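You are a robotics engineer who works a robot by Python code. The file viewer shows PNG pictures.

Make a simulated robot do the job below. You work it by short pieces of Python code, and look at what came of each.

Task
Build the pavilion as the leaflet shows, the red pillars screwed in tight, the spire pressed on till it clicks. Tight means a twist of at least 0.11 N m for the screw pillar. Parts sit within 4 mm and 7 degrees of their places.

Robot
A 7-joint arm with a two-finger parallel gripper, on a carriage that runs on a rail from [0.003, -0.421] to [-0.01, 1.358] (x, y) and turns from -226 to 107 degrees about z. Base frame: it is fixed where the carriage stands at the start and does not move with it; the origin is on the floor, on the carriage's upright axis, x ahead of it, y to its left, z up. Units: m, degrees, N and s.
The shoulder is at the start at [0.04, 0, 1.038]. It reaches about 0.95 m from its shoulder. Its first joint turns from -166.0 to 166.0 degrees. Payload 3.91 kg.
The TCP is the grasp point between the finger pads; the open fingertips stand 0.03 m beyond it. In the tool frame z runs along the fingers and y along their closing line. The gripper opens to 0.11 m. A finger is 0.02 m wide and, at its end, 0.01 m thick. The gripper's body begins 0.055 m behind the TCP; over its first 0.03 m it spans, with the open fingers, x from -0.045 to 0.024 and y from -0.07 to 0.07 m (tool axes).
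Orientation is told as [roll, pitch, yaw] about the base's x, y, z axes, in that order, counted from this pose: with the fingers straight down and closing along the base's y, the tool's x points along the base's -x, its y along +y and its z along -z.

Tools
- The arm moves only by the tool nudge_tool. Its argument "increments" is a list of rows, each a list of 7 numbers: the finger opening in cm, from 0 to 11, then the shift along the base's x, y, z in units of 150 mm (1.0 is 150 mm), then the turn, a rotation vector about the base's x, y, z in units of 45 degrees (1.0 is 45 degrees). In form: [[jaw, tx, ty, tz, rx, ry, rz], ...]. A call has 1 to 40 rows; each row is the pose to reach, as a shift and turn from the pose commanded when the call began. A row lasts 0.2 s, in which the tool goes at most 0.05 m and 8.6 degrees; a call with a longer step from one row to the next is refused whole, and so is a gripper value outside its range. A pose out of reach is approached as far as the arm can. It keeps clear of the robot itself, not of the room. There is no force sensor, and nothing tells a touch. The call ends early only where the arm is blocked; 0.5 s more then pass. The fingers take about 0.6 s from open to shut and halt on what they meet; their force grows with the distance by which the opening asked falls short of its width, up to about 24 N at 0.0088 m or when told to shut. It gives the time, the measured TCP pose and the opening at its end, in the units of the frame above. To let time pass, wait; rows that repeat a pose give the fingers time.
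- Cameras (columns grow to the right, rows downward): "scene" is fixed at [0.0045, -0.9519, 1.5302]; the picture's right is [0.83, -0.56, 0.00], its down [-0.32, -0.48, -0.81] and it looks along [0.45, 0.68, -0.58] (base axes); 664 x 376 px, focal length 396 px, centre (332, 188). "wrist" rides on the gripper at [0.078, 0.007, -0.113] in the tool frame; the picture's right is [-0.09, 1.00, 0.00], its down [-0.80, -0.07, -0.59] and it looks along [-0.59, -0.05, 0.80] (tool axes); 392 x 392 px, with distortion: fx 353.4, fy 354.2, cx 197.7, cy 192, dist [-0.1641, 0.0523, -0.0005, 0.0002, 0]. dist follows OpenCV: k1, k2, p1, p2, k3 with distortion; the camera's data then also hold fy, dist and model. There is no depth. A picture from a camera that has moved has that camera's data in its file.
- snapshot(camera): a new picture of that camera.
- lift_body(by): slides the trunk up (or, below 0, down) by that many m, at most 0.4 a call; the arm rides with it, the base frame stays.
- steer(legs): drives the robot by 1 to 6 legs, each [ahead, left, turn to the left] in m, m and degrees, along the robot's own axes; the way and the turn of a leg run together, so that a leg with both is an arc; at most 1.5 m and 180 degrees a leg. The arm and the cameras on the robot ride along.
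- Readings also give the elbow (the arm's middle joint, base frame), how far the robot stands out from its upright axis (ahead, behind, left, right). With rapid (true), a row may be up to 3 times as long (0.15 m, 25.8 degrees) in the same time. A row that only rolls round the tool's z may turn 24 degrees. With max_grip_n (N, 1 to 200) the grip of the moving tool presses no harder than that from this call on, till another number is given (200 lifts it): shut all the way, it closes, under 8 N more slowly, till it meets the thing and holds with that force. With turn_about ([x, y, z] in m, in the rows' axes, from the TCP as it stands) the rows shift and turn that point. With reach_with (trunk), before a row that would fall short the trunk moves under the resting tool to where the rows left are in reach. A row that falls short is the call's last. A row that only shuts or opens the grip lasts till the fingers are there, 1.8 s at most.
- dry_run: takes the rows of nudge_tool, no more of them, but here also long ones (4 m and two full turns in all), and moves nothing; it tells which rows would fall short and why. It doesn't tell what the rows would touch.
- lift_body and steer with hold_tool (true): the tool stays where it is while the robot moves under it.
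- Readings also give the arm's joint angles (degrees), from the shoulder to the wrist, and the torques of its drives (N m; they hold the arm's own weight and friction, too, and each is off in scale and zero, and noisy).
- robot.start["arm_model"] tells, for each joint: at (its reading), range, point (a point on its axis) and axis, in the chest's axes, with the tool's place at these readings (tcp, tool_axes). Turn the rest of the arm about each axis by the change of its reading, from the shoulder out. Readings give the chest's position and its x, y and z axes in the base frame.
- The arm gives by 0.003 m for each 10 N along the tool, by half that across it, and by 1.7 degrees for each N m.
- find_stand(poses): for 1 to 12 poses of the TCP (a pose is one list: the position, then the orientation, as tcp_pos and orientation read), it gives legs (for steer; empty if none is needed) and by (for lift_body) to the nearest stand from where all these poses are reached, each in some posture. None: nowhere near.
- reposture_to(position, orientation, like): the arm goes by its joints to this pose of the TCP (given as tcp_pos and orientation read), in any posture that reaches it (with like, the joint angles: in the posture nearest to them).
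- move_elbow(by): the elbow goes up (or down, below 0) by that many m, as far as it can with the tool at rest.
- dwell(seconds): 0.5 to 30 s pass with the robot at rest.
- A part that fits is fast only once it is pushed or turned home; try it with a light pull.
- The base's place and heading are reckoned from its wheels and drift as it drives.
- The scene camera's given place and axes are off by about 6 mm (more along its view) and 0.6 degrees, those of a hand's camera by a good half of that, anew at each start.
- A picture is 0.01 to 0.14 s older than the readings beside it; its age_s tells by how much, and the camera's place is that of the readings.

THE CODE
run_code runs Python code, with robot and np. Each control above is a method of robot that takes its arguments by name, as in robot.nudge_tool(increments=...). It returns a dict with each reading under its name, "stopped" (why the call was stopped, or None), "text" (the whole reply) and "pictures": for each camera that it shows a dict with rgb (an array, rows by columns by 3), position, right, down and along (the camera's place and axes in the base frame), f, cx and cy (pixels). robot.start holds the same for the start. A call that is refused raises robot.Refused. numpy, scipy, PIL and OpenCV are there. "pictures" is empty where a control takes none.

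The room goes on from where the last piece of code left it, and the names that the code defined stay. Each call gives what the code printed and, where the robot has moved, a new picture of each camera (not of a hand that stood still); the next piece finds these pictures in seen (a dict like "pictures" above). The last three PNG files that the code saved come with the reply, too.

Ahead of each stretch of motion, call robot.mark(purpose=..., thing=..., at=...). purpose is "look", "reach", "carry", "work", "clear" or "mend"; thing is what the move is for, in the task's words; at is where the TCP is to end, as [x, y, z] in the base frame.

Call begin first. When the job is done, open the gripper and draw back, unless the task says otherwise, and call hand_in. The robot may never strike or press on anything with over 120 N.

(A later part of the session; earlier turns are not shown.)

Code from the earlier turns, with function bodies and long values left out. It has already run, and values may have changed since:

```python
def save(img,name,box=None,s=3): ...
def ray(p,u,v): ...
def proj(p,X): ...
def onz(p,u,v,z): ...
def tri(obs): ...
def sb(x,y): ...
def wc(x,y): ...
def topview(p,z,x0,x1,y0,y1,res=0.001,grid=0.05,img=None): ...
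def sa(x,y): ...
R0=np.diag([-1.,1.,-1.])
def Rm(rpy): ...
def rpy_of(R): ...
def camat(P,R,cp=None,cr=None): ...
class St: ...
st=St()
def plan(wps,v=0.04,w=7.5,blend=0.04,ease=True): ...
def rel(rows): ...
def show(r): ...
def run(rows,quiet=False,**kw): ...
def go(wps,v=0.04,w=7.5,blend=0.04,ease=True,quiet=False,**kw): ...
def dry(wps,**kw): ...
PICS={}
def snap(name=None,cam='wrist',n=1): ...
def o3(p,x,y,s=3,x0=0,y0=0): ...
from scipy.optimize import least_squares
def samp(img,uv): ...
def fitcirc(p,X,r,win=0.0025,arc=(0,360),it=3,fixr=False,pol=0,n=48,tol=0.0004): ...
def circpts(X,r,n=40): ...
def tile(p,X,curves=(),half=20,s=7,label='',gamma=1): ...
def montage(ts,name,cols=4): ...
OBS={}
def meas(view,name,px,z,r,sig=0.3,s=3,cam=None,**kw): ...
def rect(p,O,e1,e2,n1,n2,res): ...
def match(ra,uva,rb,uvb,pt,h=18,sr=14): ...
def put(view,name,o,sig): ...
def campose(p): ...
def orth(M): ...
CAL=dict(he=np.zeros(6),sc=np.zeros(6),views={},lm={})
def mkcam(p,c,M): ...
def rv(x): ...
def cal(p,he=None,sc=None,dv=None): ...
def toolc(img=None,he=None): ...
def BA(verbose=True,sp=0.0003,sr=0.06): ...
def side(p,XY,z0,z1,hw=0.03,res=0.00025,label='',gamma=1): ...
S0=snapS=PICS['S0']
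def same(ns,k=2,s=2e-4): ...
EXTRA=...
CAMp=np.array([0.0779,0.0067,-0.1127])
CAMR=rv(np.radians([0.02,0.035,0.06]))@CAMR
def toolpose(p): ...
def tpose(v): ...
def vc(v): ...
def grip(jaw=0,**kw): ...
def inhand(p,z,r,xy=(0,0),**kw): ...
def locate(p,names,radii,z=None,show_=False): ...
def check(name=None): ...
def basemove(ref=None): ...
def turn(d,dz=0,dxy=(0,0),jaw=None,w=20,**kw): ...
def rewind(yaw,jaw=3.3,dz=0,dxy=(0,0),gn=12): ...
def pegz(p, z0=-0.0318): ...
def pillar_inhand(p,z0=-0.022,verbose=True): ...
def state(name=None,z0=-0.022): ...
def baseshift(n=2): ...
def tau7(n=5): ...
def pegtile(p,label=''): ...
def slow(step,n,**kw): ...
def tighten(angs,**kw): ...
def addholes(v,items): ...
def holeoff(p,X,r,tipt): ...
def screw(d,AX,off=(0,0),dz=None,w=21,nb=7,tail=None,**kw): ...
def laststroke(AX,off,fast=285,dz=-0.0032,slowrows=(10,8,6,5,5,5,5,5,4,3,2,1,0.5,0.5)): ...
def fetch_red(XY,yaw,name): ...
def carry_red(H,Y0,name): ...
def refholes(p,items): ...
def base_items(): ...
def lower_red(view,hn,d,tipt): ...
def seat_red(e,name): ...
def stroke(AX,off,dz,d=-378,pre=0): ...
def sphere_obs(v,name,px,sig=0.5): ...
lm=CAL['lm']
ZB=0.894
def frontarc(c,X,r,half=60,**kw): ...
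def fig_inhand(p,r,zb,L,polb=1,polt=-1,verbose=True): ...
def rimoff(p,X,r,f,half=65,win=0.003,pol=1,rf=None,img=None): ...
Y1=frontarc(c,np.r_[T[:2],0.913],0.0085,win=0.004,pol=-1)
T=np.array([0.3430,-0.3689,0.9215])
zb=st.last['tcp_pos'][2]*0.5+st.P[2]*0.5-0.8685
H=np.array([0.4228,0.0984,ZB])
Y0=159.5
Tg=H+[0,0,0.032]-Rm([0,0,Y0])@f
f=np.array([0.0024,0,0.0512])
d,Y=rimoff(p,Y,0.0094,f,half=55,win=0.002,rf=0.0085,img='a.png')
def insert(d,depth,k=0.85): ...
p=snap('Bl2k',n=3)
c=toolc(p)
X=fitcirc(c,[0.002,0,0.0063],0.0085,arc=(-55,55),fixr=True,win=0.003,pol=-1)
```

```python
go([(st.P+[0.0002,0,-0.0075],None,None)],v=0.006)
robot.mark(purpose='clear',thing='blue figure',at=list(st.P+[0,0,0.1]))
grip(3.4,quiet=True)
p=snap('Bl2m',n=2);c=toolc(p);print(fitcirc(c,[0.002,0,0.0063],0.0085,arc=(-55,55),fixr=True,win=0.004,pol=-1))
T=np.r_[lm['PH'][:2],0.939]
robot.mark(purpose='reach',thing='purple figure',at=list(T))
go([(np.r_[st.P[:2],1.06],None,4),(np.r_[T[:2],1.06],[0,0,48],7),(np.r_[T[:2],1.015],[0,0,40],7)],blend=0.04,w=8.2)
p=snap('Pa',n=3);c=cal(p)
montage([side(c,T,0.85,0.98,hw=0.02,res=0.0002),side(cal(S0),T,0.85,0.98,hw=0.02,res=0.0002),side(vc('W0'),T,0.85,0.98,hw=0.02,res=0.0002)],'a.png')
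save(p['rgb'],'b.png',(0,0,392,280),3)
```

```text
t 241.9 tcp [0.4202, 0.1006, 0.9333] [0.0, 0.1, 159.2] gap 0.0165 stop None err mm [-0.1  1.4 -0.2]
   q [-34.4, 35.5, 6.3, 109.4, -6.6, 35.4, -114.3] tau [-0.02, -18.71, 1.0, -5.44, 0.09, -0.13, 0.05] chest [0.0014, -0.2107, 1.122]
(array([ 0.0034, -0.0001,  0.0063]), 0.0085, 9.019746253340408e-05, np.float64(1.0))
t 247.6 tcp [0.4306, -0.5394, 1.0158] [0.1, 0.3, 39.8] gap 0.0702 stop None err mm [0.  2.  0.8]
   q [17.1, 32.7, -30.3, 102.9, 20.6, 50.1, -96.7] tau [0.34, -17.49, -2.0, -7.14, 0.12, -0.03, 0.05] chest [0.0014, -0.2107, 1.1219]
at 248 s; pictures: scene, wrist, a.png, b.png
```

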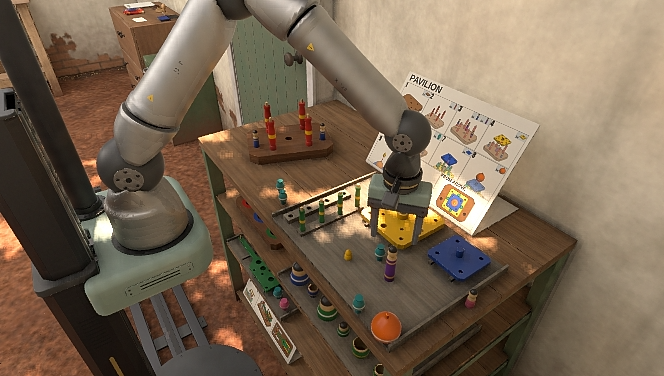

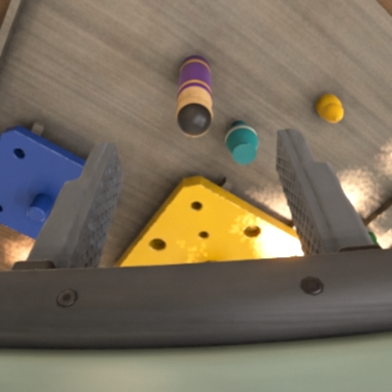

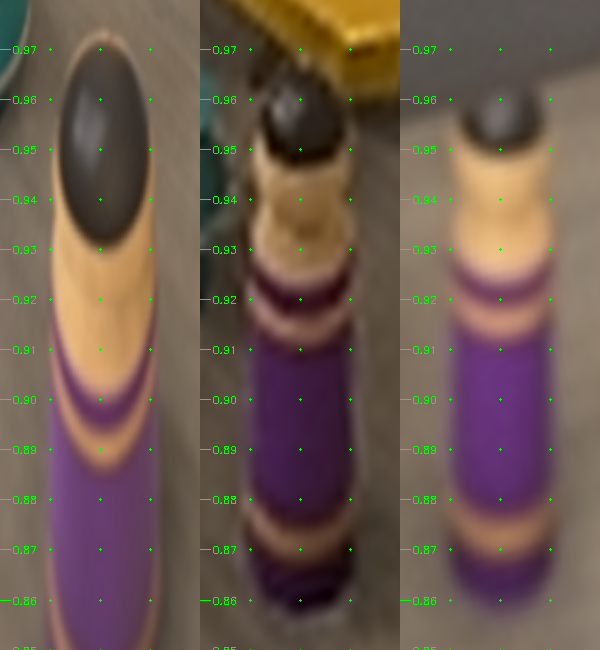

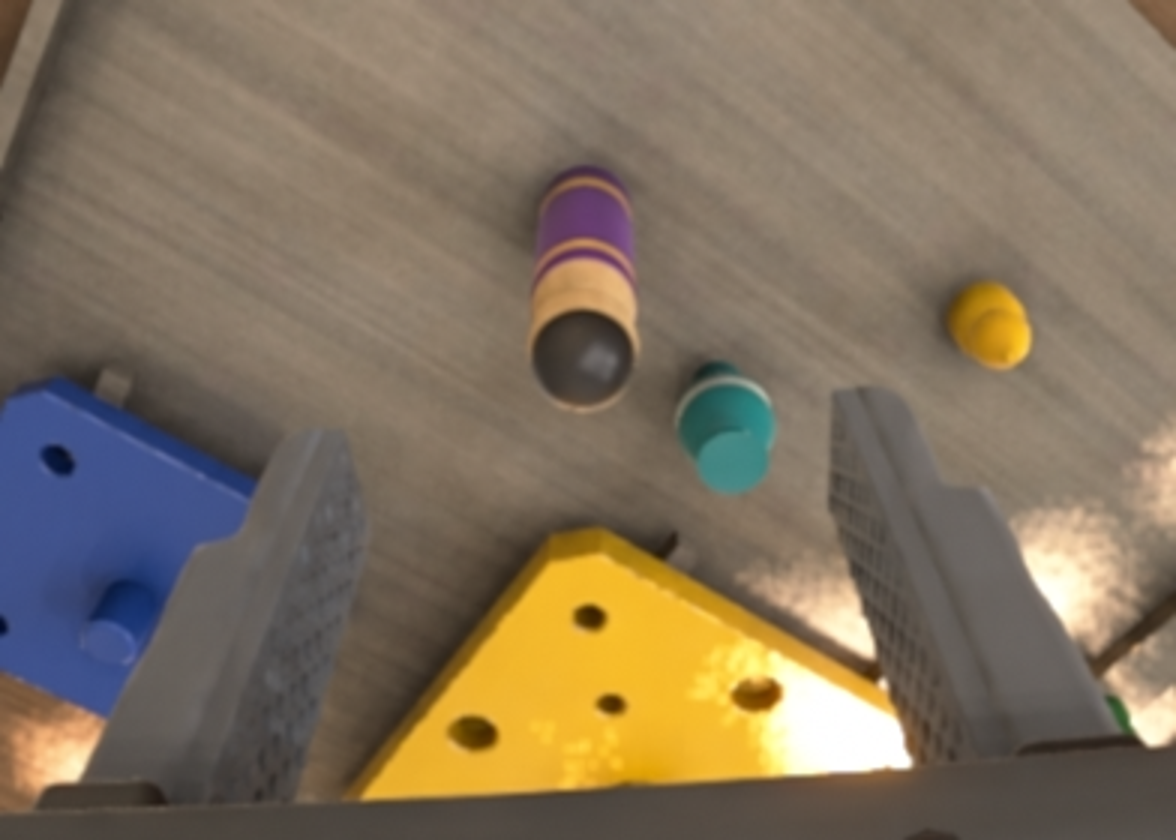

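```python
obs=[];obsb=[]
for v,cc in [('Pa',c),('W0',vc('W0')),('S0',cal(S0))]:
    Y=frontarc(cc,np.r_[T[:2],0.933],0.0105,win=0.003,pol=-1);print(v,Y);obs.append((cc,*proj(cc,Y[0])[0]))
    Y=frontarc(cc,np.r_[Y[0][:2],0.869],0.0105,win=0.003,pol=1);print(v,Y);obsb.append((cc,*proj(cc,Y[0])[0]))
print(tri(obs),tri(obsb))
Yp=onz(*obsb[0],0.869);T=np.r_[Yp[:2]+[0,-0.001],0.940]
go([(T,None,4.2)],v=0.03)
p=snap('Pb',n=3);cc=cal(p);Y=frontarc(cc,np.r_[Yp[:2],0.933],0.0105,win=0.003,pol=-1);print(Y);print(tri([obs[0],(cc,*proj(cc,Y[0])[0])]))
Y=frontarc(cc,np.r_[Yp[:2],0.869],0.0105,win=0.003,pol=1);print(Y,p['_tp'][1].T@(Y[0]-p['_tp'][0]))
```

```text
Pa (array([ 0.4302, -0.5424,  0.933 ]), 0.0105, 0.00013041610935425577, np.float64(1.0))
Pa (array([ 0.4295, -0.5429,  0.869 ]), 0.0105, 8.548279572800698e-05, np.float64(1.0))
W0 (array([ 0.4308, -0.5422,  0.933 ]), 0.0105, 0.00014666409570374172, np.float64(0.6875))
W0 (array([ 0.4313, -0.542 ,  0.869 ]), 0.0105, 0.00016241648014456272, np.float64(0.9166666666666666))
S0 (array([ 0.4309, -0.5415,  0.933 ]), 0.0105, 0.000206499051726612, np.float64(0.8333333333333334))
S0 (array([ 0.4311, -0.5416,  0.869 ]), 0.0105, 0.00017176464938699926, np.float64(1.0))
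(array([ 0.4302, -0.5422,  0.9336]), [0.00042034393158856117, 0.000232306986607991, 0.00025662638253451793]) (array([ 0.4299, -0.5424,  0.8701]), [0.0010052853794028508, 0.0007934326558098254, 0.0003828332710642786])
t 249.1 tcp [0.4303, -0.5455, 0.9375] [0.0, 0.1, 40.0] gap 0.0438 stop None err mm [ 0.8 -1.6 -2.5]
   q [21.2, 39.8, -25.5, 104.6, 24.5, 41.1, -100.2] tau [-0.66, -18.25, -2.1, -5.9, 0.05, 0.0, 0.12] chest [0.0012, -0.2107, 1.1219]
(array([ 0.4312, -0.542 ,  0.933 ]), 0.0105, 7.87419579100141e-05, np.float64(1.0))
(array([ 0.4292, -0.5433,  0.9363]), [0.0001159180635071543, 0.00011591806350728629])
(array([ 0.4304, -0.5425,  0.869 ]), 0.0105, 5.957175367940232e-05, np.float64(1.0)) [-0.0017  0.001   0.07  ]
at 249 s; pictures: scene, wrist
```

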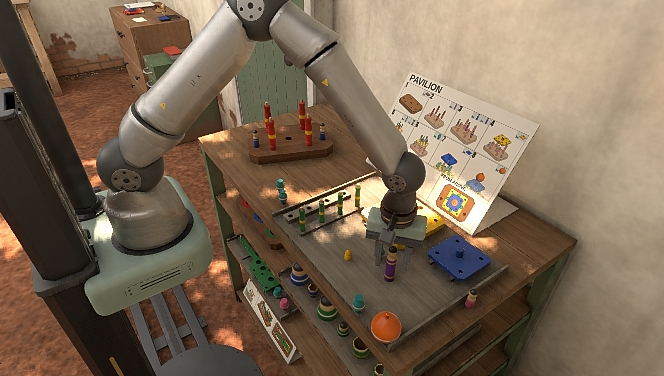

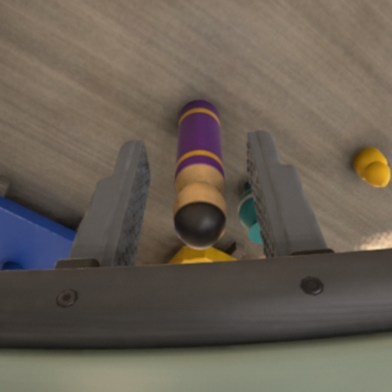

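```python
grip(0,max_grip_n=10,quiet=True)
pg=snap('Pg',n=2);f=fig_inhand(pg,0.0105,0.0695,0.0652)
f=fitcirc(toolc(pg),[f[0],0,0.0695],0.0105,arc=(-60,60),fixr=True,win=0.002,pol=1)[0];print(f)
H=np.array([0.5347,0.0881,ZB]);Y0=-21
Tg=H+[0,0,0.032]-Rm([0,0,Y0])@f
robot.mark(purpose='carry',thing='purple figure',at=list(Tg-[0,0,0.044]))
go([(np.r_[st.P[:2],1.075],None,None),(np.r_[Tg[:2],1.115],[0,0,Y0],None),(Tg,None,None)],blend=0.04,w=8.2)
p=snap('Ph',n=2);fig_inhand(p,0.0105,f[2],0.0652,polb=0)
d,Y=rimoff(p,H,0.0114,f,half=90,win=0.004)
go([(st.P+[d[0]*0.6,d[1]*0.6,d[2]+0.0045],None,None)],v=0.025)
p=snap('Pi',n=3)
d,Y=rimoff(p,Y,0.0114,f,half=55,win=0.002,rf=0.0105,img='a.png')
```

```text
foot in hand [-1.19 -0.01 69.63] top [-1.08 -0.12  4.3 ] foot [-1.17  0.23 69.5 ] 1.0 1.0
[-0.0012  0.0002  0.0695]
t 255.8 tcp [0.5339, 0.0889, 0.9945] [-0.1, 0.0, -20.9] gap 0.02 stop None err mm [ 0.4  0.6 -1. ]
   q [-50.2, 42.3, -28.0, 89.0, 22.8, 54.6, 36.0] tau [-0.64, -21.32, -2.53, -6.83, 0.13, -0.14, 0.11] chest [0.0013, -0.2108, 1.122]
  foot in hand [-0.79 -0.   69.09] top [-1.11 -0.15  4.3 ] foot [-0.95  0.21 69.5 ] 1.0 1.0
  hole [0.5342 0.0895 0.894 ] share 0.98 hole-foot [ -0.2   0.9 -31.3] tool [ 0.4  0.8 31.3]
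t 257.1 tcp [0.5342, 0.0893, 0.9694] [-0.1, -0.1, -20.9] gap 0.02 stop None err mm [0.8 0.5 0.7]
   q [-49.4, 44.5, -26.8, 89.5, 23.7, 51.8, 35.4] tau [-0.49, -21.79, -2.67, -6.53, 0.04, -0.15, 0.12] chest [0.0014, -0.2107, 1.122]
  hole [0.5339 0.089  0.894 ] share 1.00 hole-foot [-1.  -0.1 -5.8] tool [ 0.8 -0.5  5.8]
at 257 s; pictures: scene, wrist, a.png
```

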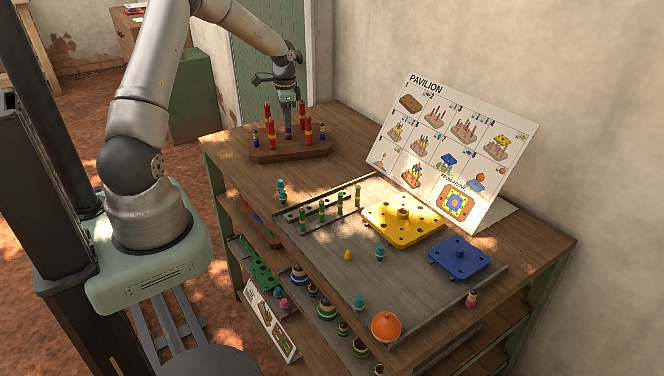

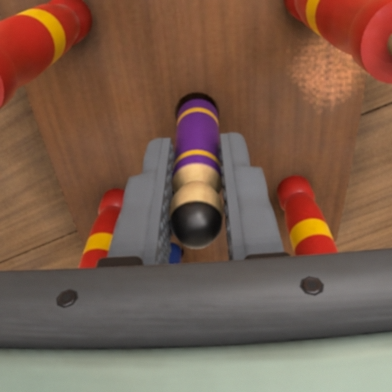

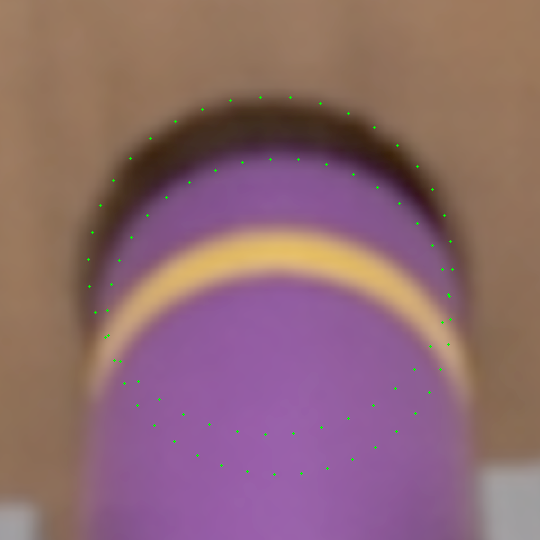

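```python
r=insert(d,0.004,k=0.7)
p=snap('Pk',n=3);X=fitcirc(toolc(p),[-0.001,0,0.0043],0.0105,arc=(-55,55),fixr=True,win=0.003,pol=-1);print(X)
d2,Y2=rimoff(p,Y,0.0114,f,half=50,win=0.0012,rf=0.0105,img='a.png')
```

```text
t 258.4 tcp [0.5332, 0.0893, 0.9584] [0.0, -0.1, -20.9] gap 0.02 stop None err mm [ 0.4  0.6 -0.5]
   q [-49.3, 45.2, -26.4, 90.1, 24.1, 50.5, 35.1] tau [-0.36, -21.29, -2.79, -6.35, 0.13, -0.05, 0.12] chest [0.0014, -0.2107, 1.1219]
(array([-0.0009, -0.0001,  0.0043]), 0.0105, 0.00010357970492118458, np.float64(1.0))
  hole [0.5338 0.0894 0.894 ] share 1.00 hole-foot [-0.   0.4  4.9] tool [ 0.2  0.4 -4.9]
at 258 s; pictures: scene, wrist, a.png
```

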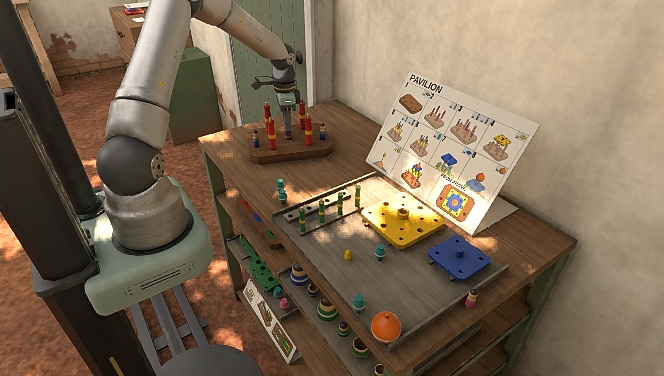

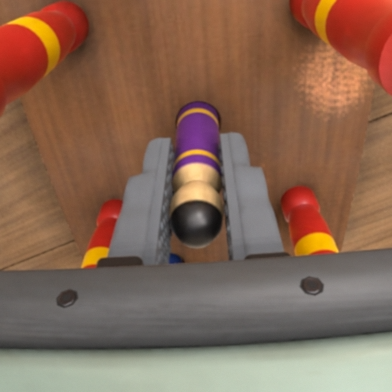

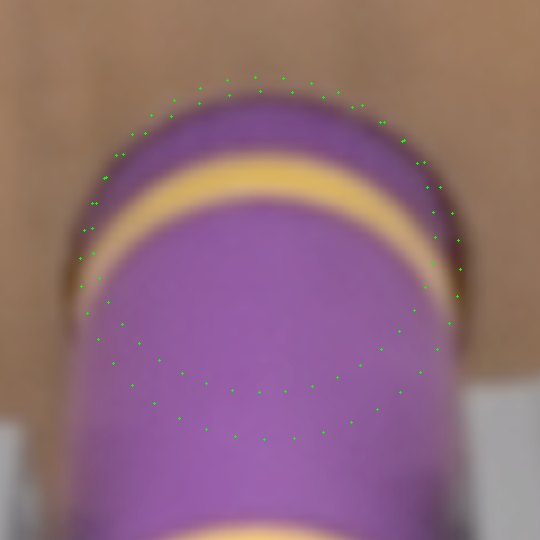

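```python
go([(st.P+[0,0.0002,-0.0072],None,None)],v=0.006)
robot.mark(purpose='clear',thing='purple figure',at=list(st.P+[0,0,0.12]))
grip(4.0,quiet=True)
p=snap('Pm',n=2);print(fitcirc(toolc(p),[-0.001,0,0.0043],0.0105,arc=(-55,55),fixr=True,win=0.004,pol=-1))
PEG=np.array([[0.6084,0.1222,1.0015],[0.5000,0.1634,1.0015],[0.5678,0.0137,1.0015],[0.459,0.0548,1.0015]])
for dz in (1.05,1.07,1.09):
  for du in (0,-0.012,-0.025):
    P=np.array([0.534+du*0.93,0.089-du*0.36,dz]);print(dz,du,proj(camat(P,Rm([0,0,-21]),CAMp+CAL['he'][:3],rv(CAL['he'][3:])@CAMR),PEG).round().tolist())
# yellow plate from the pictures so far
ts=[];cA=vc('A');cP=vc('Pa');ZY=0.888
YH={'Yc1':(53,53),'Yc2':(399,62),'Yc3':(106,370),'Yc4':(402,385),'Yg1':(131,128),'Yg2':(327,135),'Yg3':(156,313),'Yg4':(337,323),'Yt1':(221,45),'Yt2':(70,222),'Yt3':(411,236),'Yt4':(253,385)}
for n,qq in YH.items(): meas('A',n,qq,ZY,0.008 if n[1]=='t' else 0.005,cam=cA,win=0.002,pol=1)
for n,qq in {'Yc1':(590,617),'Yg1':(611,704),'Yt2':(472,733),'Yt1':(757,693)}.items(): meas('Pa',n,qq,ZY,0.008 if n[1]=='t' else 0.005,cam=cP,win=0.002,pol=1)
montage(ts,'a.png',6)
for n in ['Yc1','Yg1','Yt2','Yt1']: print(n,tri([(cA,*OBS[('A',n)][:2]),(cP,*OBS[('Pa',n)][:2])]))
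```

```text
t 259.4 tcp [0.5337, 0.0902, 0.9519] [-0.1, -0.1, -20.9] gap 0.02 stop None err mm [0.9 1.3 0.2]
   q [-49.1, 45.9, -26.0, 90.1, 24.3, 49.8, 35.0] tau [-0.14, -21.32, -2.11, -6.57, 0.2, -0.05, 0.1] chest [0.0014, -0.2107, 1.122]
(array([-0.0011,  0.0001,  0.0043]), 0.0105, 0.00010963526419631209, np.float64(1.0))
1.05 0 [[302.0, 213.0], [321.0, -1.0], [110.0, 227.0], [51.0, 27.0]]
1.05 -0.012 [[300.0, 228.0], [318.0, 28.0], [115.0, 241.0], [58.0, 54.0]]
1.05 -0.025 [[298.0, 243.0], [316.0, 57.0], [119.0, 255.0], [65.0, 81.0]]
1.07 0 [[295.0, 193.0], [308.0, -7.0], [116.0, 206.0], [65.0, 18.0]]
1.07 -0.012 [[293.0, 207.0], [306.0, 20.0], [120.0, 220.0], [71.0, 43.0]]
1.07 -0.025 [[292.0, 222.0], [305.0, 46.0], [124.0, 234.0], [77.0, 68.0]]
1.09 0 [[288.0, 175.0], [297.0, -11.0], [121.0, 188.0], [77.0, 12.0]]
1.09 -0.012 [[287.0, 189.0], [296.0, 13.0], [125.0, 202.0], [82.0, 34.0]]
1.09 -0.025 [[286.0, 204.0], [295.0, 37.0], [128.0, 216.0], [88.0, 57.0]]
A Yc1 [ 0.5184 -0.4821  0.888 ] r 0.0045 rms 0.20 share 0.81
A Yc2 [ 0.517  -0.3655  0.888 ] r 0.0050 rms 0.18 share 0.69
A Yc3 [ 0.6356 -0.4812  0.888 ] r 0.0043 rms 0.12 share 1.00
A Yc4 [ 0.635  -0.3639  0.888 ] r 0.0039 rms 0.15 share 0.85
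A Yg1 [ 0.5427 -0.4574  0.888 ] r 0.0042 rms 0.14 share 0.83
A Yg2 [ 0.5421 -0.3888  0.888 ] r 0.0044 rms 0.16 share 1.00
A Yg3 [ 0.6111 -0.4567  0.888 ] r 0.0043 rms 0.12 share 0.90
A Yg4 [ 0.6108 -0.3882  0.888 ] r 0.0038 rms 0.12 share 0.85
A Yt1 [ 0.5139 -0.4234  0.888 ] r 0.0076 rms 0.18 share 0.85
A Yt2 [ 0.5772 -0.4855  0.888 ] r 0.0074 rms 0.15 share 1.00
A Yt3 [ 0.5759 -0.3603  0.888 ] r 0.0076 rms 0.13 share 0.96
A Yt4 [ 0.6392 -0.4223  0.888 ] r 0.0072 rms 0.17 share 0.96
Pa Yc1 [ 0.5206 -0.4785  0.888 ] r 0.0046 rms 0.16 share 0.85
Pa Yg1 [ 0.5447 -0.4539  0.888 ] r 0.0040 rms 0.15 share 0.92
Pa Yt2 [ 0.5796 -0.4821  0.888 ] r 0.0074 rms 0.16 share 0.90
Pa Yt1 [ 0.5161 -0.4195  0.888 ] r 0.0074 rms 0.14 share 0.90
Yc1 (array([ 0.5178, -0.4802,  0.892 ]), [0.00015415881093772203, 0.00015415881093754834])
Yg1 (array([ 0.5418, -0.456 ,  0.8917]), [0.00011924231397059581, 0.00011924231397083102])
Yt2 (array([ 0.576 , -0.4837,  0.8918]), [0.00014496901715605888, 0.00014496901715594233])
Yt1 (array([ 0.5134, -0.4222,  0.8919]), [0.00016603343836829547, 0.00016603343836835735])
at 260 s; pictures: scene, wrist, a.png
```

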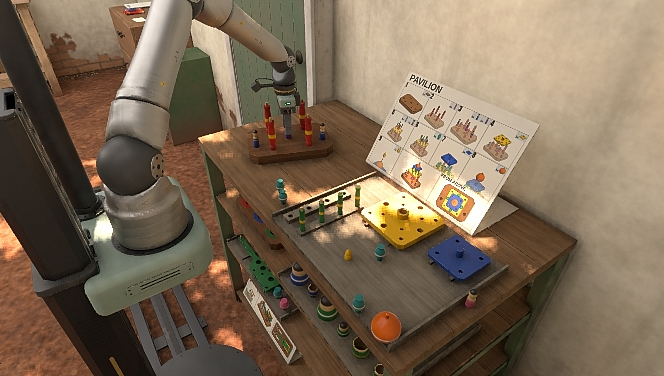

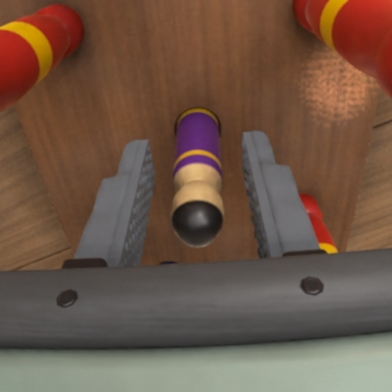

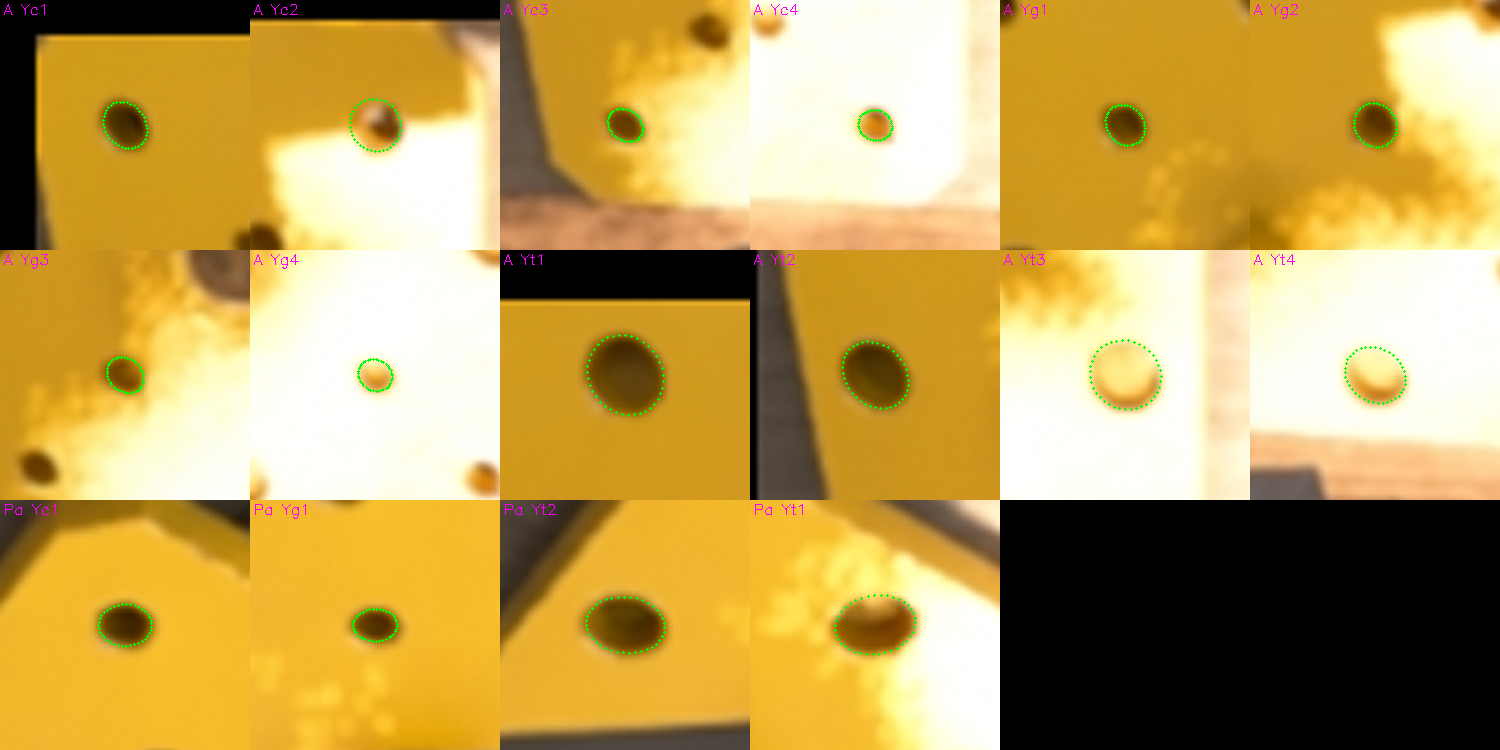

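```python
go([(np.r_[st.P[:2],1.02],None,7),([0.521,0.092,1.06],None,10.5)],blend=0.03)
p=snap('PG',n=3);c=cal(p);ts=[]
for i,X in enumerate(PEG):
    meas('PG','P%ds'%(i+1),X-[0,0,0.0116],0,0.0107,cam=c,win=0.0018)
    meas('PG','P%dp'%(i+1),X,0,0.0039,cam=c,win=0.0012)
montage(ts,'a.png',4)
```

```text
t 261.5 tcp [0.5236, 0.0921, 1.06] [0.1, -0.1, -20.9] gap 0.1053 stop None err mm [2.6 0.1 0. ]
   q [-52.7, 36.6, -30.2, 87.9, 20.0, 60.9, 38.6] tau [0.29, -19.34, -1.76, -7.57, 0.18, 0.03, 0.09] chest [0.0014, -0.2107, 1.122]
PG P1s [0.6098 0.1226 0.9899] r 0.0109 rms 0.14 share 0.75
PG P1p [0.61   0.1228 1.0015] r 0.0041 rms 0.14 share 0.88
PG P2s [0.5013 0.1641 0.9899] r 0.0110 rms 0.08 share 0.77
PG P2p [0.5013 0.1642 1.0015] r 0.0041 rms 0.08 share 0.94
PG P3s [0.5682 0.0144 0.9899] r 0.0110 rms 0.13 share 0.79
PG P3p [0.5684 0.0142 1.0015] r 0.0041 rms 0.16 share 0.81
PG P4s [0.46   0.0556 0.9899] r 0.0110 rms 0.12 share 0.81
PG P4p [0.46   0.0555 1.0015] r 0.0041 rms 0.08 share 0.94
at 261 s; pictures: scene, wrist, a.png
```

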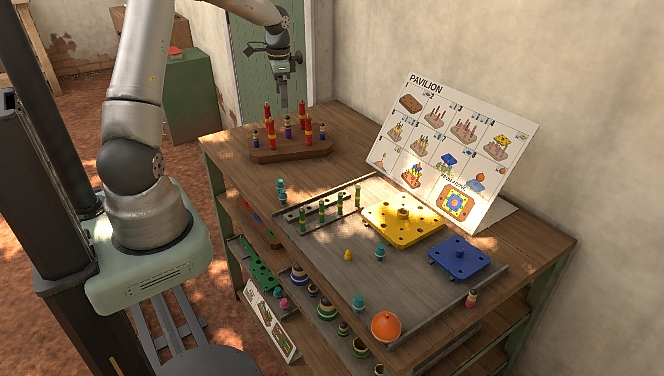

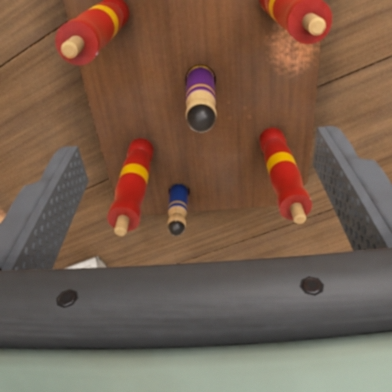

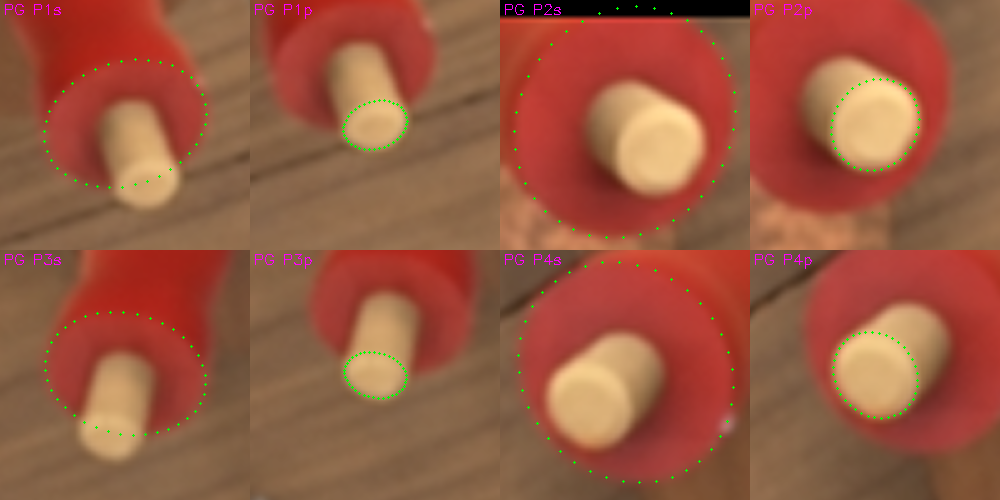

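```python
YC=np.array([0.5752,-0.4218,0.892])
robot.mark(purpose='reach',thing='yellow floor',at=[YC[0],YC[1],0.921])
go([([YC[0],YC[1],1.045],[0,0,0.5],5.5),([YC[0],YC[1],0.98],None,5)],blend=0.04)
p=snap('Ya',n=3);c=cal(p);ts=[]
def sq(C,yaw,h,z=None):
    a=np.radians(yaw);u=np.array([np.cos(a),np.sin(a),0]);v=np.array([-np.sin(a),np.cos(a),0]);C=np.array(C,float)
    if z is not None: C[2]=z
    return C,u,v
YL={'Yc1':(-.058,-.058,.0046),'Yc2':(-.058,.058,.0046),'Yc3':(.058,-.058,.0046),'Yc4':(.058,.058,.0046),'Yg1':(-.034,-.034,.0044),'Yg2':(-.034,.034,.0044),'Yg3':(.034,-.034,.0044),'Yg4':(.034,.034,.0044),'Yt1':(-.062,0,.0075),'Yt2':(0,-.062,.0075),'Yt3':(0,.062,.0075),'Yt4':(.062,0,.0075)}
def platefit(c,C,yaw,LAY,view=None,win=0.003,img=None,fixz=True,minsh=0.7,skip=(),pol=1,zs=0.001,verbose=True):
    """pose of a level plate from its holes; c is a camera in a frame with z up"""
    C,u,v=sq(C,yaw,0);U=[];Lc=[];ts=[];names=[]
    for n,(a,b,r) in LAY.items():
        if n in skip: continue
        X=C+a*u+b*v;uv=proj(c,X)[0]
        if not(6<uv[0]<386 and 5<uv[1]<250): continue
        Y,rr,rms,sh=fitcirc(c,X,r,pol=pol,win=win)
        Y,rr,rms,sh=fitcirc(c,Y,r,pol=pol,win=0.0015)
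        ok=sh>=minsh and abs(rr-r)<0.0006
        ts.append(tile(c,Y,[circpts(Y,rr,24)],half=25,s=4,label='%s %.1f %s'%(n,rr*1e3,'' if ok else 'X')))
        if ok:
            U.append(proj(c,Y)[0]);Lc.append((a,b));names.append(n)
            if view: OBS[(view,n)]=(*U[-1],0.3)
    if img and ts: montage(ts,img,6)
    U=np.array(U);Lc=np.array(Lc)
    def f(q):
        C_,u,v=sq(q[:3],np.degrees(q[3]),0);return np.r_[(proj(c,C_+Lc[:,:1]*u+Lc[:,1:]*v)-U).ravel()/0.3,(q[2]-C[2])/zs,(q[3]-np.radians(yaw))/0.02]
    s=least_squares(f,np.r_[C,np.radians(yaw)],x_scale=1e-3)
    if verbose: print('  plate',s.x[:3],'yaw %.2f'%np.degrees(s.x[3]),names,'rms px %.2f'%(0.3*np.sqrt(np.mean(s.fun[:-2]**2))))
    return s.x[:3],np.degrees(s.x[3])
C1,y1=platefit(c,YC,0.5,YL,'Ya',img='a.png',zs=0.003)
montage([side(cal(S0),C1,0.86,0.93,hw=0.03),side(c,C1,0.86,0.93,hw=0.03),side(vc('A'),C1,0.86,0.93,hw=0.03)],'b.png')
```

```text
t 265.3 tcp [0.5755, -0.4214, 0.979] [0.0, 0.1, 0.4] gap 0.0509 stop None err mm [ 0.3  0.4 -1. ]
   q [3.0, 43.4, -27.5, 89.8, 23.6, 52.8, -39.0] tau [-0.71, -21.29, -2.85, -6.59, 0.15, -0.14, 0.15] chest [0.0012, -0.2107, 1.1216]
  plate [ 0.5762 -0.4218  0.8923] yaw 0.37 ['Yg1', 'Yg2', 'Yg3', 'Yt2', 'Yt3', 'Yt4'] rms px 0.31
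at 265 s; pictures: scene, wrist, a.png, b.png
```

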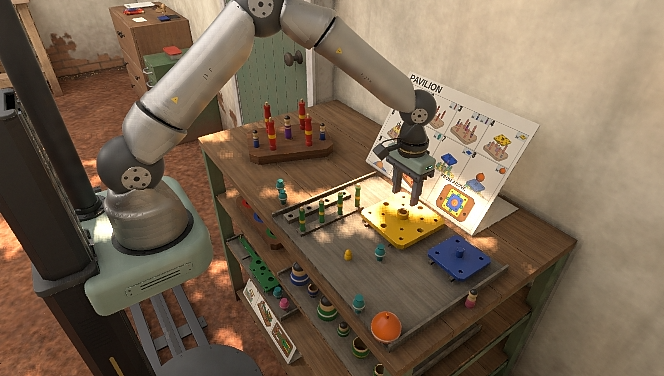

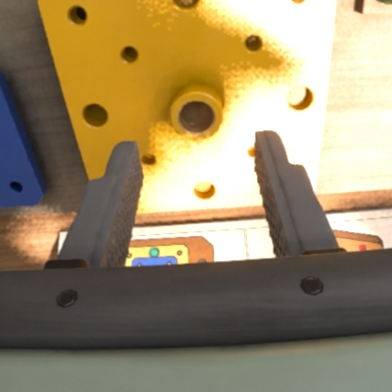

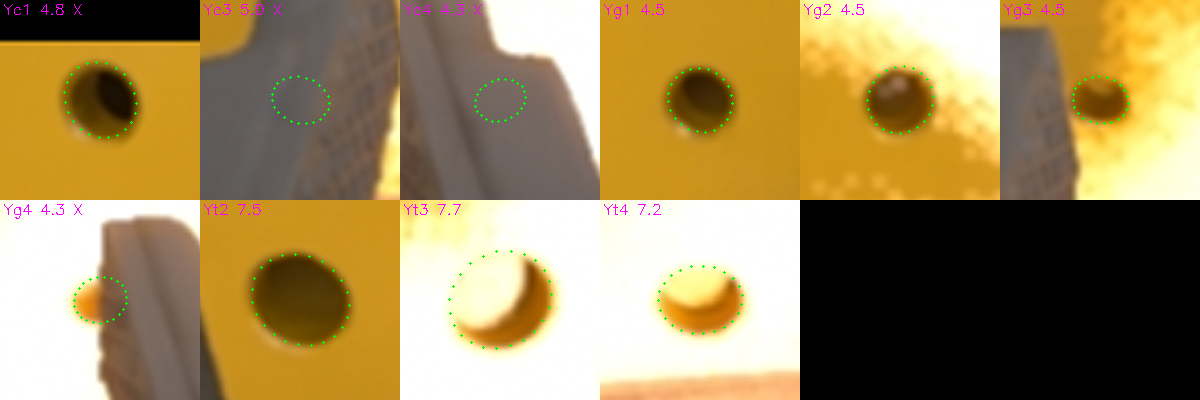

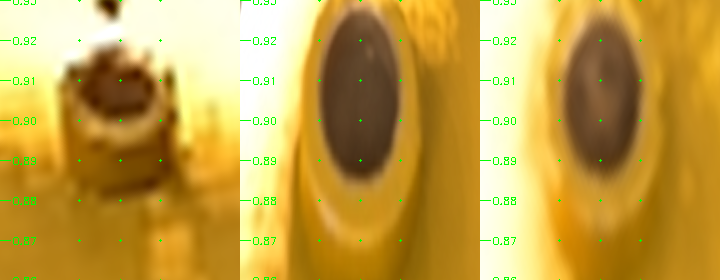

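```python
go([([C1[0]-0.0004,C1[1]-0.0003,0.9218],[0,0,0.5],4.6)],v=0.025)
p=snap('Yb',n=3);c=cal(p)
C2,y2=platefit(c,C1,y1,YL,'Yb',img='a.png',zs=0.003)
P,R=p['_tp'];print(R.T@(C2-P))
```

```text
t 266.5 tcp [0.5753, -0.4233, 0.9222] [0.0, 0.2, 0.4] gap 0.0466 stop None err mm [-0.5 -1.2  0.4]
   q [4.8, 48.5, -24.8, 90.6, 25.5, 46.8, -40.4] tau [-0.22, -22.19, -2.75, -6.33, 0.13, -0.1, 0.16] chest [0.0013, -0.2107, 1.1216]
  plate [ 0.577  -0.4218  0.8924] yaw 0.37 ['Yc1', 'Yc2', 'Yg1', 'Yg2', 'Yt1', 'Yt2', 'Yt3', 'Yt4'] rms px 0.28
[-0.0018  0.      0.0294]
at 267 s; pictures: scene, wrist, a.png
```

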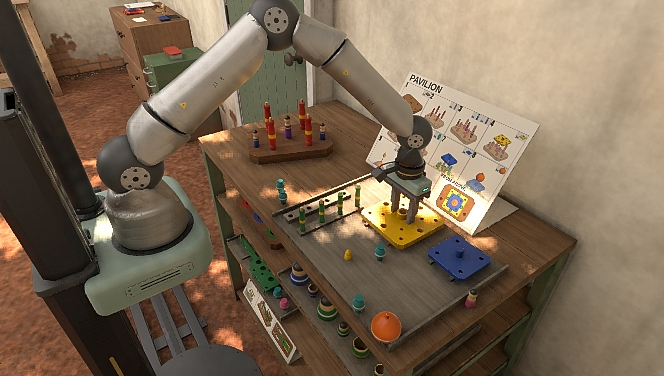

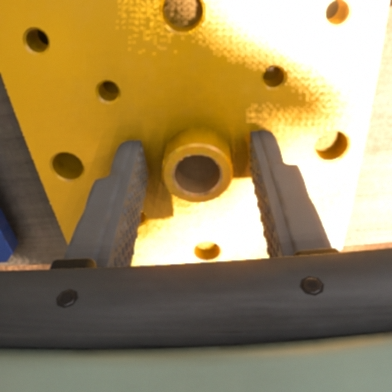

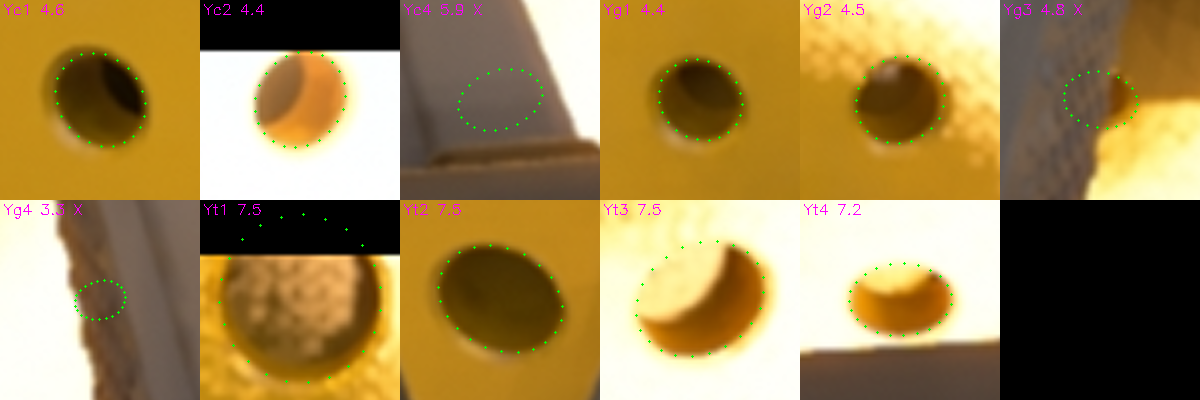

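```python
run([np.r_[st.P+[0.0012,0,-0.0015],st.rpy,3.8],np.r_[st.P+[0.0012,0,-0.0015],st.rpy,0]],max_grip_n=200)
def heldplate(p,C,yaw,LAY,img=None,skip=(),win=0.003,minsh=0.7):
    """6-dof pose of the held plate in a hand frame with z up (hand yaw 0); returns centre, rotation"""
    c=camat([0,0,0],R0,CAMp+CAL['he'][:3],rv(CAL['he'][3:])@CAMR);c['rgb']=p['rgb']
    PICS['_']=p
    for k in [k for k in OBS if k[0]=='_']: del OBS[k]
    C1,y1=platefit(c,C,yaw,LAY,'_',img=img,zs=0.001,skip=skip,win=win,minsh=minsh)
    ns=[n for v,n in OBS if v=='_'];U=np.array([OBS[('_',n)][:2] for n in ns]);Lc=np.array([[LAY[n][0],LAY[n][1],0] for n in ns])
    for n in ns: del OBS[('_',n)]
    f=lambda q:np.r_[(proj(c,q[:3]+Lc@rv(q[3:]).T)-U).ravel()/0.3,(q[2]-C[2])/0.001,q[3:5]/np.radians(1.0)]
    s=least_squares(f,np.r_[C1,0,0,np.radians(y1)],x_scale=1e-3)
    sd=np.sqrt(np.diag(np.linalg.inv(s.jac.T@s.jac)))
    print('  held',np.round(s.x[:3]*1e3,2),'rot deg',np.round(np.degrees(s.x[3:]),2),'sd',np.round(sd[:3]*1e3,2),np.round(np.degrees(sd[3:]),2))
    return C1,y1,s.x
p=snap('Yc',n=2);h0=heldplate(p,[0.0006,0,-0.028],0,YL,skip=('Yc3','Yc4','Yg3','Yg4','Yt4','Yt1'))
robot.mark(purpose='carry',thing='yellow floor',at=[0.5349,0.0892,1.031])
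go([(st.P+[0,0,0.10],None,None),([0.565,-0.30,1.085],[0,0,-5],None),([0.5349,0.0892,1.085],[0,0,-20.9],None),([0.5349,0.0892,1.062],None,None)],blend=0.04,v=0.035)
p=snap('Yd',n=3);h1=heldplate(p,h0[0],h0[1],YL,img='a.png',skip=('Yc3','Yc4','Yg3','Yg4'))
s=snap('SYd','scene',n=4);save(s['rgb'],'b.png',(240,70,340,170),10)
```

```text
t 267.5 tcp [0.5773, -0.4223, 0.9208] [0.1, 0.1, 0.4] gap 0.0298 stop None err mm [ 0.3 -0.2  0.5]
   q [4.9, 48.7, -24.7, 90.1, 25.5, 47.1, -40.2] tau [-0.26, -19.46, -2.78, -6.13, 0.14, -0.65, 0.16] chest [0.0009, -0.2105, 1.1216]
  plate [ 0.0012  0.     -0.0296] yaw 0.47 ['Yc1', 'Yc2', 'Yg1', 'Yg2', 'Yt2', 'Yt3'] rms px 0.30
  held [  1.18   0.09 -29.58] rot deg [-0.41 -0.12  0.36] sd [0.06 0.07 0.18] [0.22 0.25 0.08]
t 272.2 tcp [0.5381, 0.0883, 1.0612] [0.1, 0.0, -20.8] gap 0.0298 stop None err mm [ 3.2 -0.9 -0.8]
   q [-50.6, 37.9, -29.5, 84.9, 19.9, 62.5, 37.8] tau [-0.24, -21.77, -2.5, -7.57, 0.16, -0.05, 0.09] chest [0.0013, -0.2107, 1.1215]
  plate [ 0.0011 -0.     -0.0295] yaw 0.52 ['Yc1', 'Yc2', 'Yg1', 'Yg2', 'Yt1', 'Yt2', 'Yt3', 'Yt4'] rms px 0.34
  held [  1.12  -0.02 -29.48] rot deg [-0.11 -0.39  0.5 ] sd [0.06 0.05 0.12] [0.17 0.14 0.06]
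at 272 s; pictures: scene, wrist, a.png, b.png
```

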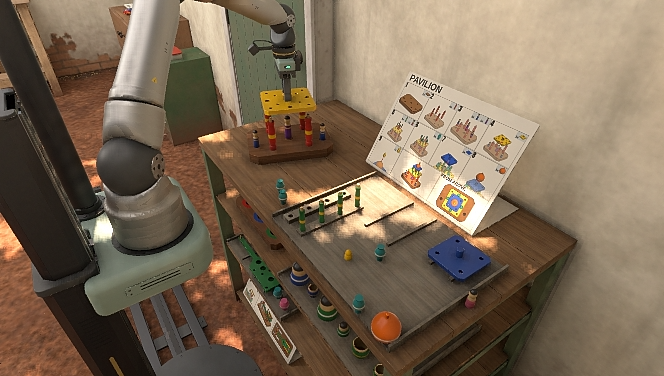

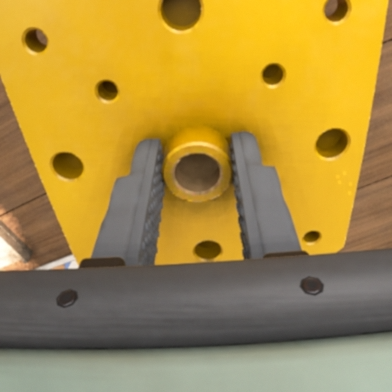

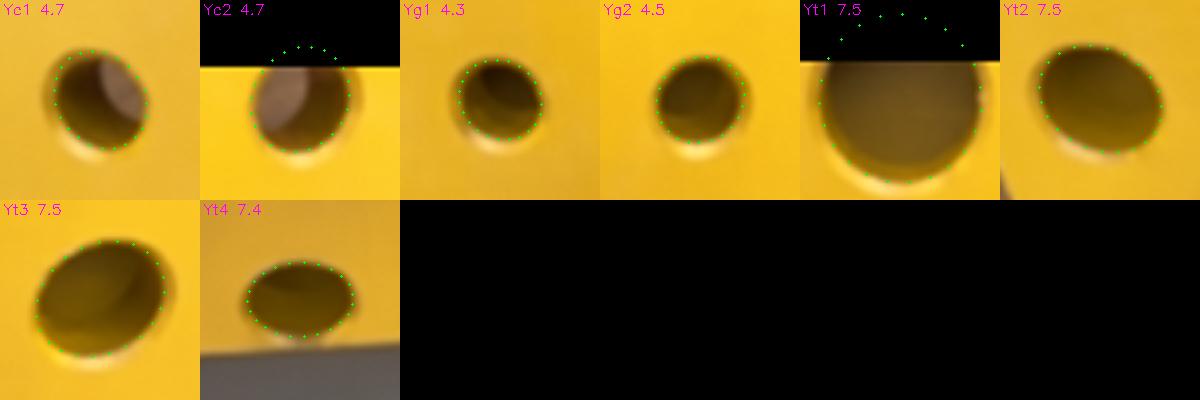

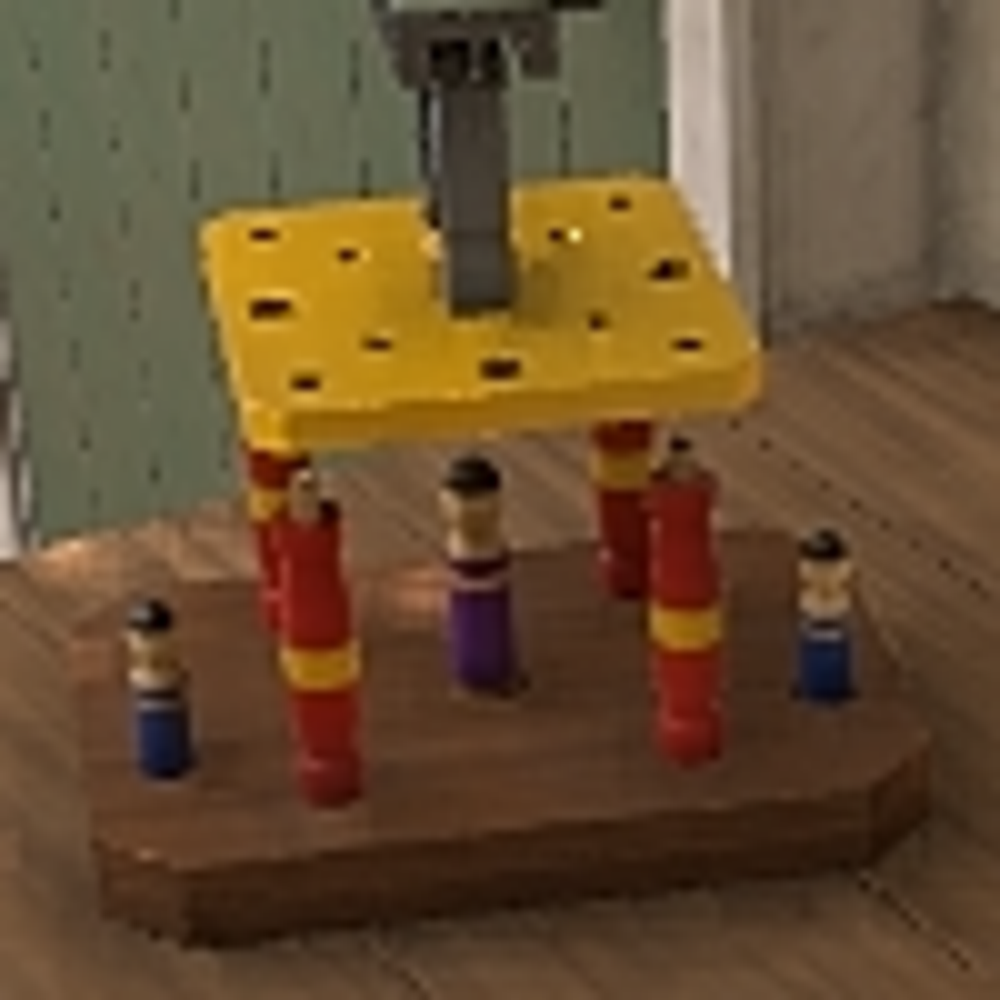

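```python
def toolpose(p):
    c,M=campose(p);R1=orth(M)@CAMR.T;P1=c-R1@CAMp
    if 'tcp' not in p: return P1,R1
    R=orth(R1*0.55+Rm(p['ori'])*0.45)
    return 0.42*P1+0.42*p['tcp']+0.16*p['cmdP'],R
for p in PICS.values(): p.pop('_tp',None)
def tryobs(v,name,X,r,sig=0.3,minsh=0.7,dr=0.0005,**kw):
    c=cal(PICS[v]);uv=proj(c,X)[0]
    if not(10<uv[0]<382 and 10<uv[1]<245): return None
    Y,rr,rms,sh=fitcirc(c,X,r,**kw)
    if sh>=minsh and abs(rr-r)<dr:
        OBS[(v,name)]=(*proj(c,Y)[0],sig);return Y
PEG=np.array([[0.6095,0.1226,1.0015],[0.5009,0.1639,1.0015],[0.568,0.0141,1.0015],[0.4596,0.0553,1.0015]])
for v in ['Bl1h','Bl1i','Bl1j','Bl1k','Bl2h','Bl2i','Bl2k','Bl2m']:
    for i,X in enumerate(PEG):
        a=tryobs(v,'P%dp'%(i+1),X,0.0041,win=0.0015,sig=0.5);b=tryobs(v,'P%ds'%(i+1),X-[0,0,0.0116],0.011,win=0.002,minsh=0.6,sig=0.5)
        if a is not None or b is not None: print(v,i+1,a,b)
for k in [k for k in OBS if k[1][0]=='Y' and k[0] not in('A','Pa','Ya','Yb')]: del OBS[k]
for k in [('A','Yc2'),('A','Yc4'),('A','Yg4'),('Yb','Yc2')]: OBS.pop(k,None)
EXTRA+=[same(['P1p','P2p','P3p','P4p']),same(['P1s','P2s','P3s','P4s']),same(list(YL))]
BA(False,sp=0.0005);lm=CAL['lm']
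for n in ['P3p','P3s','P4p','P4s']: print(n,lm[n],CAL['sd'][n]*1e3)
c=vc('PG');PEG=np.array([onz(c,*OBS[('PG','P%ds'%i)][:2],lm['P3s'][2]) for i in (1,2,3,4)]);print(PEG,PEG.mean(0),CAL['views']['PG'][:3]*1e3)
p=PICS['Yd'];cal(p);print(p['_tp'][0],p['tcp'],campose(p)[0]-p['_tp'][1]@CAMp,rpy_of(p['_tp'][1]))
h1=heldplate(p,h0[0],h0[1],YL,skip=('Yc3','Yc4','Yg3','Yg4'))
```

```text
Bl1h 3 [0.569  0.0134 1.0015] [0.5692 0.0135 0.9899]
Bl1i 3 [0.569  0.0134 1.0015] [0.569  0.0136 0.9899]
Bl1j 3 [0.5682 0.0138 1.0015] [0.5682 0.014  0.9899]
Bl1k 3 [0.5689 0.0135 1.0015] [0.5689 0.0139 0.9899]
Bl2h 4 [0.4591 0.0554 1.0015] [0.4592 0.0554 0.9899]
Bl2i 4 [0.459  0.0554 1.0015] [0.4592 0.0554 0.9899]
Bl2k 4 [0.459  0.0555 1.0015] [0.4591 0.0555 0.9899]
Bl2m 4 [0.4588 0.0556 1.0015] [0.459  0.0556 0.9899]
chi2 77.06775620836493 dof 202
he mm [2.6139 0.5703 2.4858] +- [0.2195 0.1972 1.3564] deg [-0.03   -0.0491 -0.1234] +- [0.0524 0.0623 0.0508]
sc [-1.9354 -0.6856  2.2285] [-0.5319  0.2577 -0.4169] tip [0.0268 0.0095]
tips [[1.1, 0.4], [1.5, 0.2], [-1.6, 0.5], [-1.3, 1.6]]
P3p [0.5682 0.0142 1.0019] [0.2998 0.5334 1.5931]
P3s [0.5683 0.0142 0.9901] [0.2997 0.5337 1.6797]
P4p [0.4599 0.0555 1.0018] [0.4013 0.3037 1.5868]
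P4s [0.4599 0.0554 0.9902] [0.398  0.3037 1.6756]
[[0.6094 0.1225 0.9901]
 [0.501  0.1639 0.9901]
 [0.5681 0.0143 0.9901]
 [0.46   0.0554 0.9901]] [0.5347 0.089  0.9901] [-0.1509 -0.2776  0.2894]
[0.5373 0.0889 1.0615] [0.5381 0.0883 1.0612] [0.5375 0.0896 1.0616] [ -0.0218   0.0324 -20.7561]
  plate [ 0.0008 -0.0001 -0.0298] yaw 0.59 ['Yc1', 'Yc2', 'Yg1', 'Yg2', 'Yt1', 'Yt2', 'Yt3', 'Yt4'] rms px 0.37
  held [  0.83  -0.07 -29.73] rot deg [-0.18 -0.47  0.56] sd [0.06 0.05 0.12] [0.17 0.14 0.06]
at 272 s; pictures: none, as the robot has not moved
```

```python
PC=PEG.mean(0);PYAW=np.degrees(np.mean([np.arctan2(*(PEG[0]-PEG[1])[1::-1]),np.arctan2(*(PEG[2]-PEG[3])[1::-1]),np.arctan2(*(PEG[1]-PEG[3])[1::-1])-np.pi/2,np.arctan2(*(PEG[0]-PEG[2])[1::-1])-np.pi/2]));print(PYAW)
def plate_err(p,h,C,yaw):
    cal(p);P,R=p['_tp'];X=P+R@R0.T@h[0];y=rpy_of(R)[2]+h[1]
    print('  plate at',X,'to go mm',np.round((C-X)[:2]*1e3,1),'yaw to go %.2f'%(yaw-y),'tcp',np.round((p['tcp']-st.P)*1e3,1),'cam',np.round((campose(p)[0]-R@CAMp-st.P)*1e3,1));return C-X,yaw-y
e,ey=plate_err(PICS['Yd'],h1,PC,PYAW)
go([(st.P+[e[0]*0.75,e[1]*0.75,-0.0145],st.rpy+[0,0,ey],None)],v=0.01)
p=snap('Ye',n=4);e,ey=plate_err(p,h1,PC,PYAW)
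def holetiles(p,h,LAY,ns,name,gamma=0.5):
    c=camat([0,0,0],R0,CAMp+CAL['he'][:3],rv(CAL['he'][3:])@CAMR);c['rgb']=p['rgb'];C,u,v=sq(h[0],h[1],0)
    montage([tile(c,C+LAY[n][0]*u+LAY[n][1]*v,half=18,s=10,gamma=gamma,label=n) for n in ns],name)
holetiles(p,h1,YL,['Yc1','Yc2','Yc4'],'a.png')
s=snap('SYe','scene',n=4);save(s['rgb'],'b.png',(255,85,325,140),14)
```

```text
-20.82802297134118
  plate at [0.538  0.0886 1.0317] to go mm [-3.3  0.5] yaw to go -0.66 tcp [ 3.2 -0.9 -0.8] cam [ 2.6  0.4 -0.4]
t 273.5 tcp [0.5339, 0.0888, 1.0478] [0.0, 0.1, -21.7] gap 0.0298 stop None err mm [ 1.5 -0.7  0.3]
   q [-51.0, 38.3, -29.3, 86.7, 20.4, 60.4, 38.6] tau [-0.84, -21.91, -2.79, -7.76, 0.08, -0.13, 0.12] chest [0.0015, -0.2106, 1.1215]
  plate at [0.5338 0.0894 1.0174] to go mm [ 0.9 -0.3] yaw to go 0.35 tcp [ 1.5 -0.7  0.3] cam [ 0.2  1.5 -1. ]
at 273 s; pictures: scene, wrist, a.png, b.png
```

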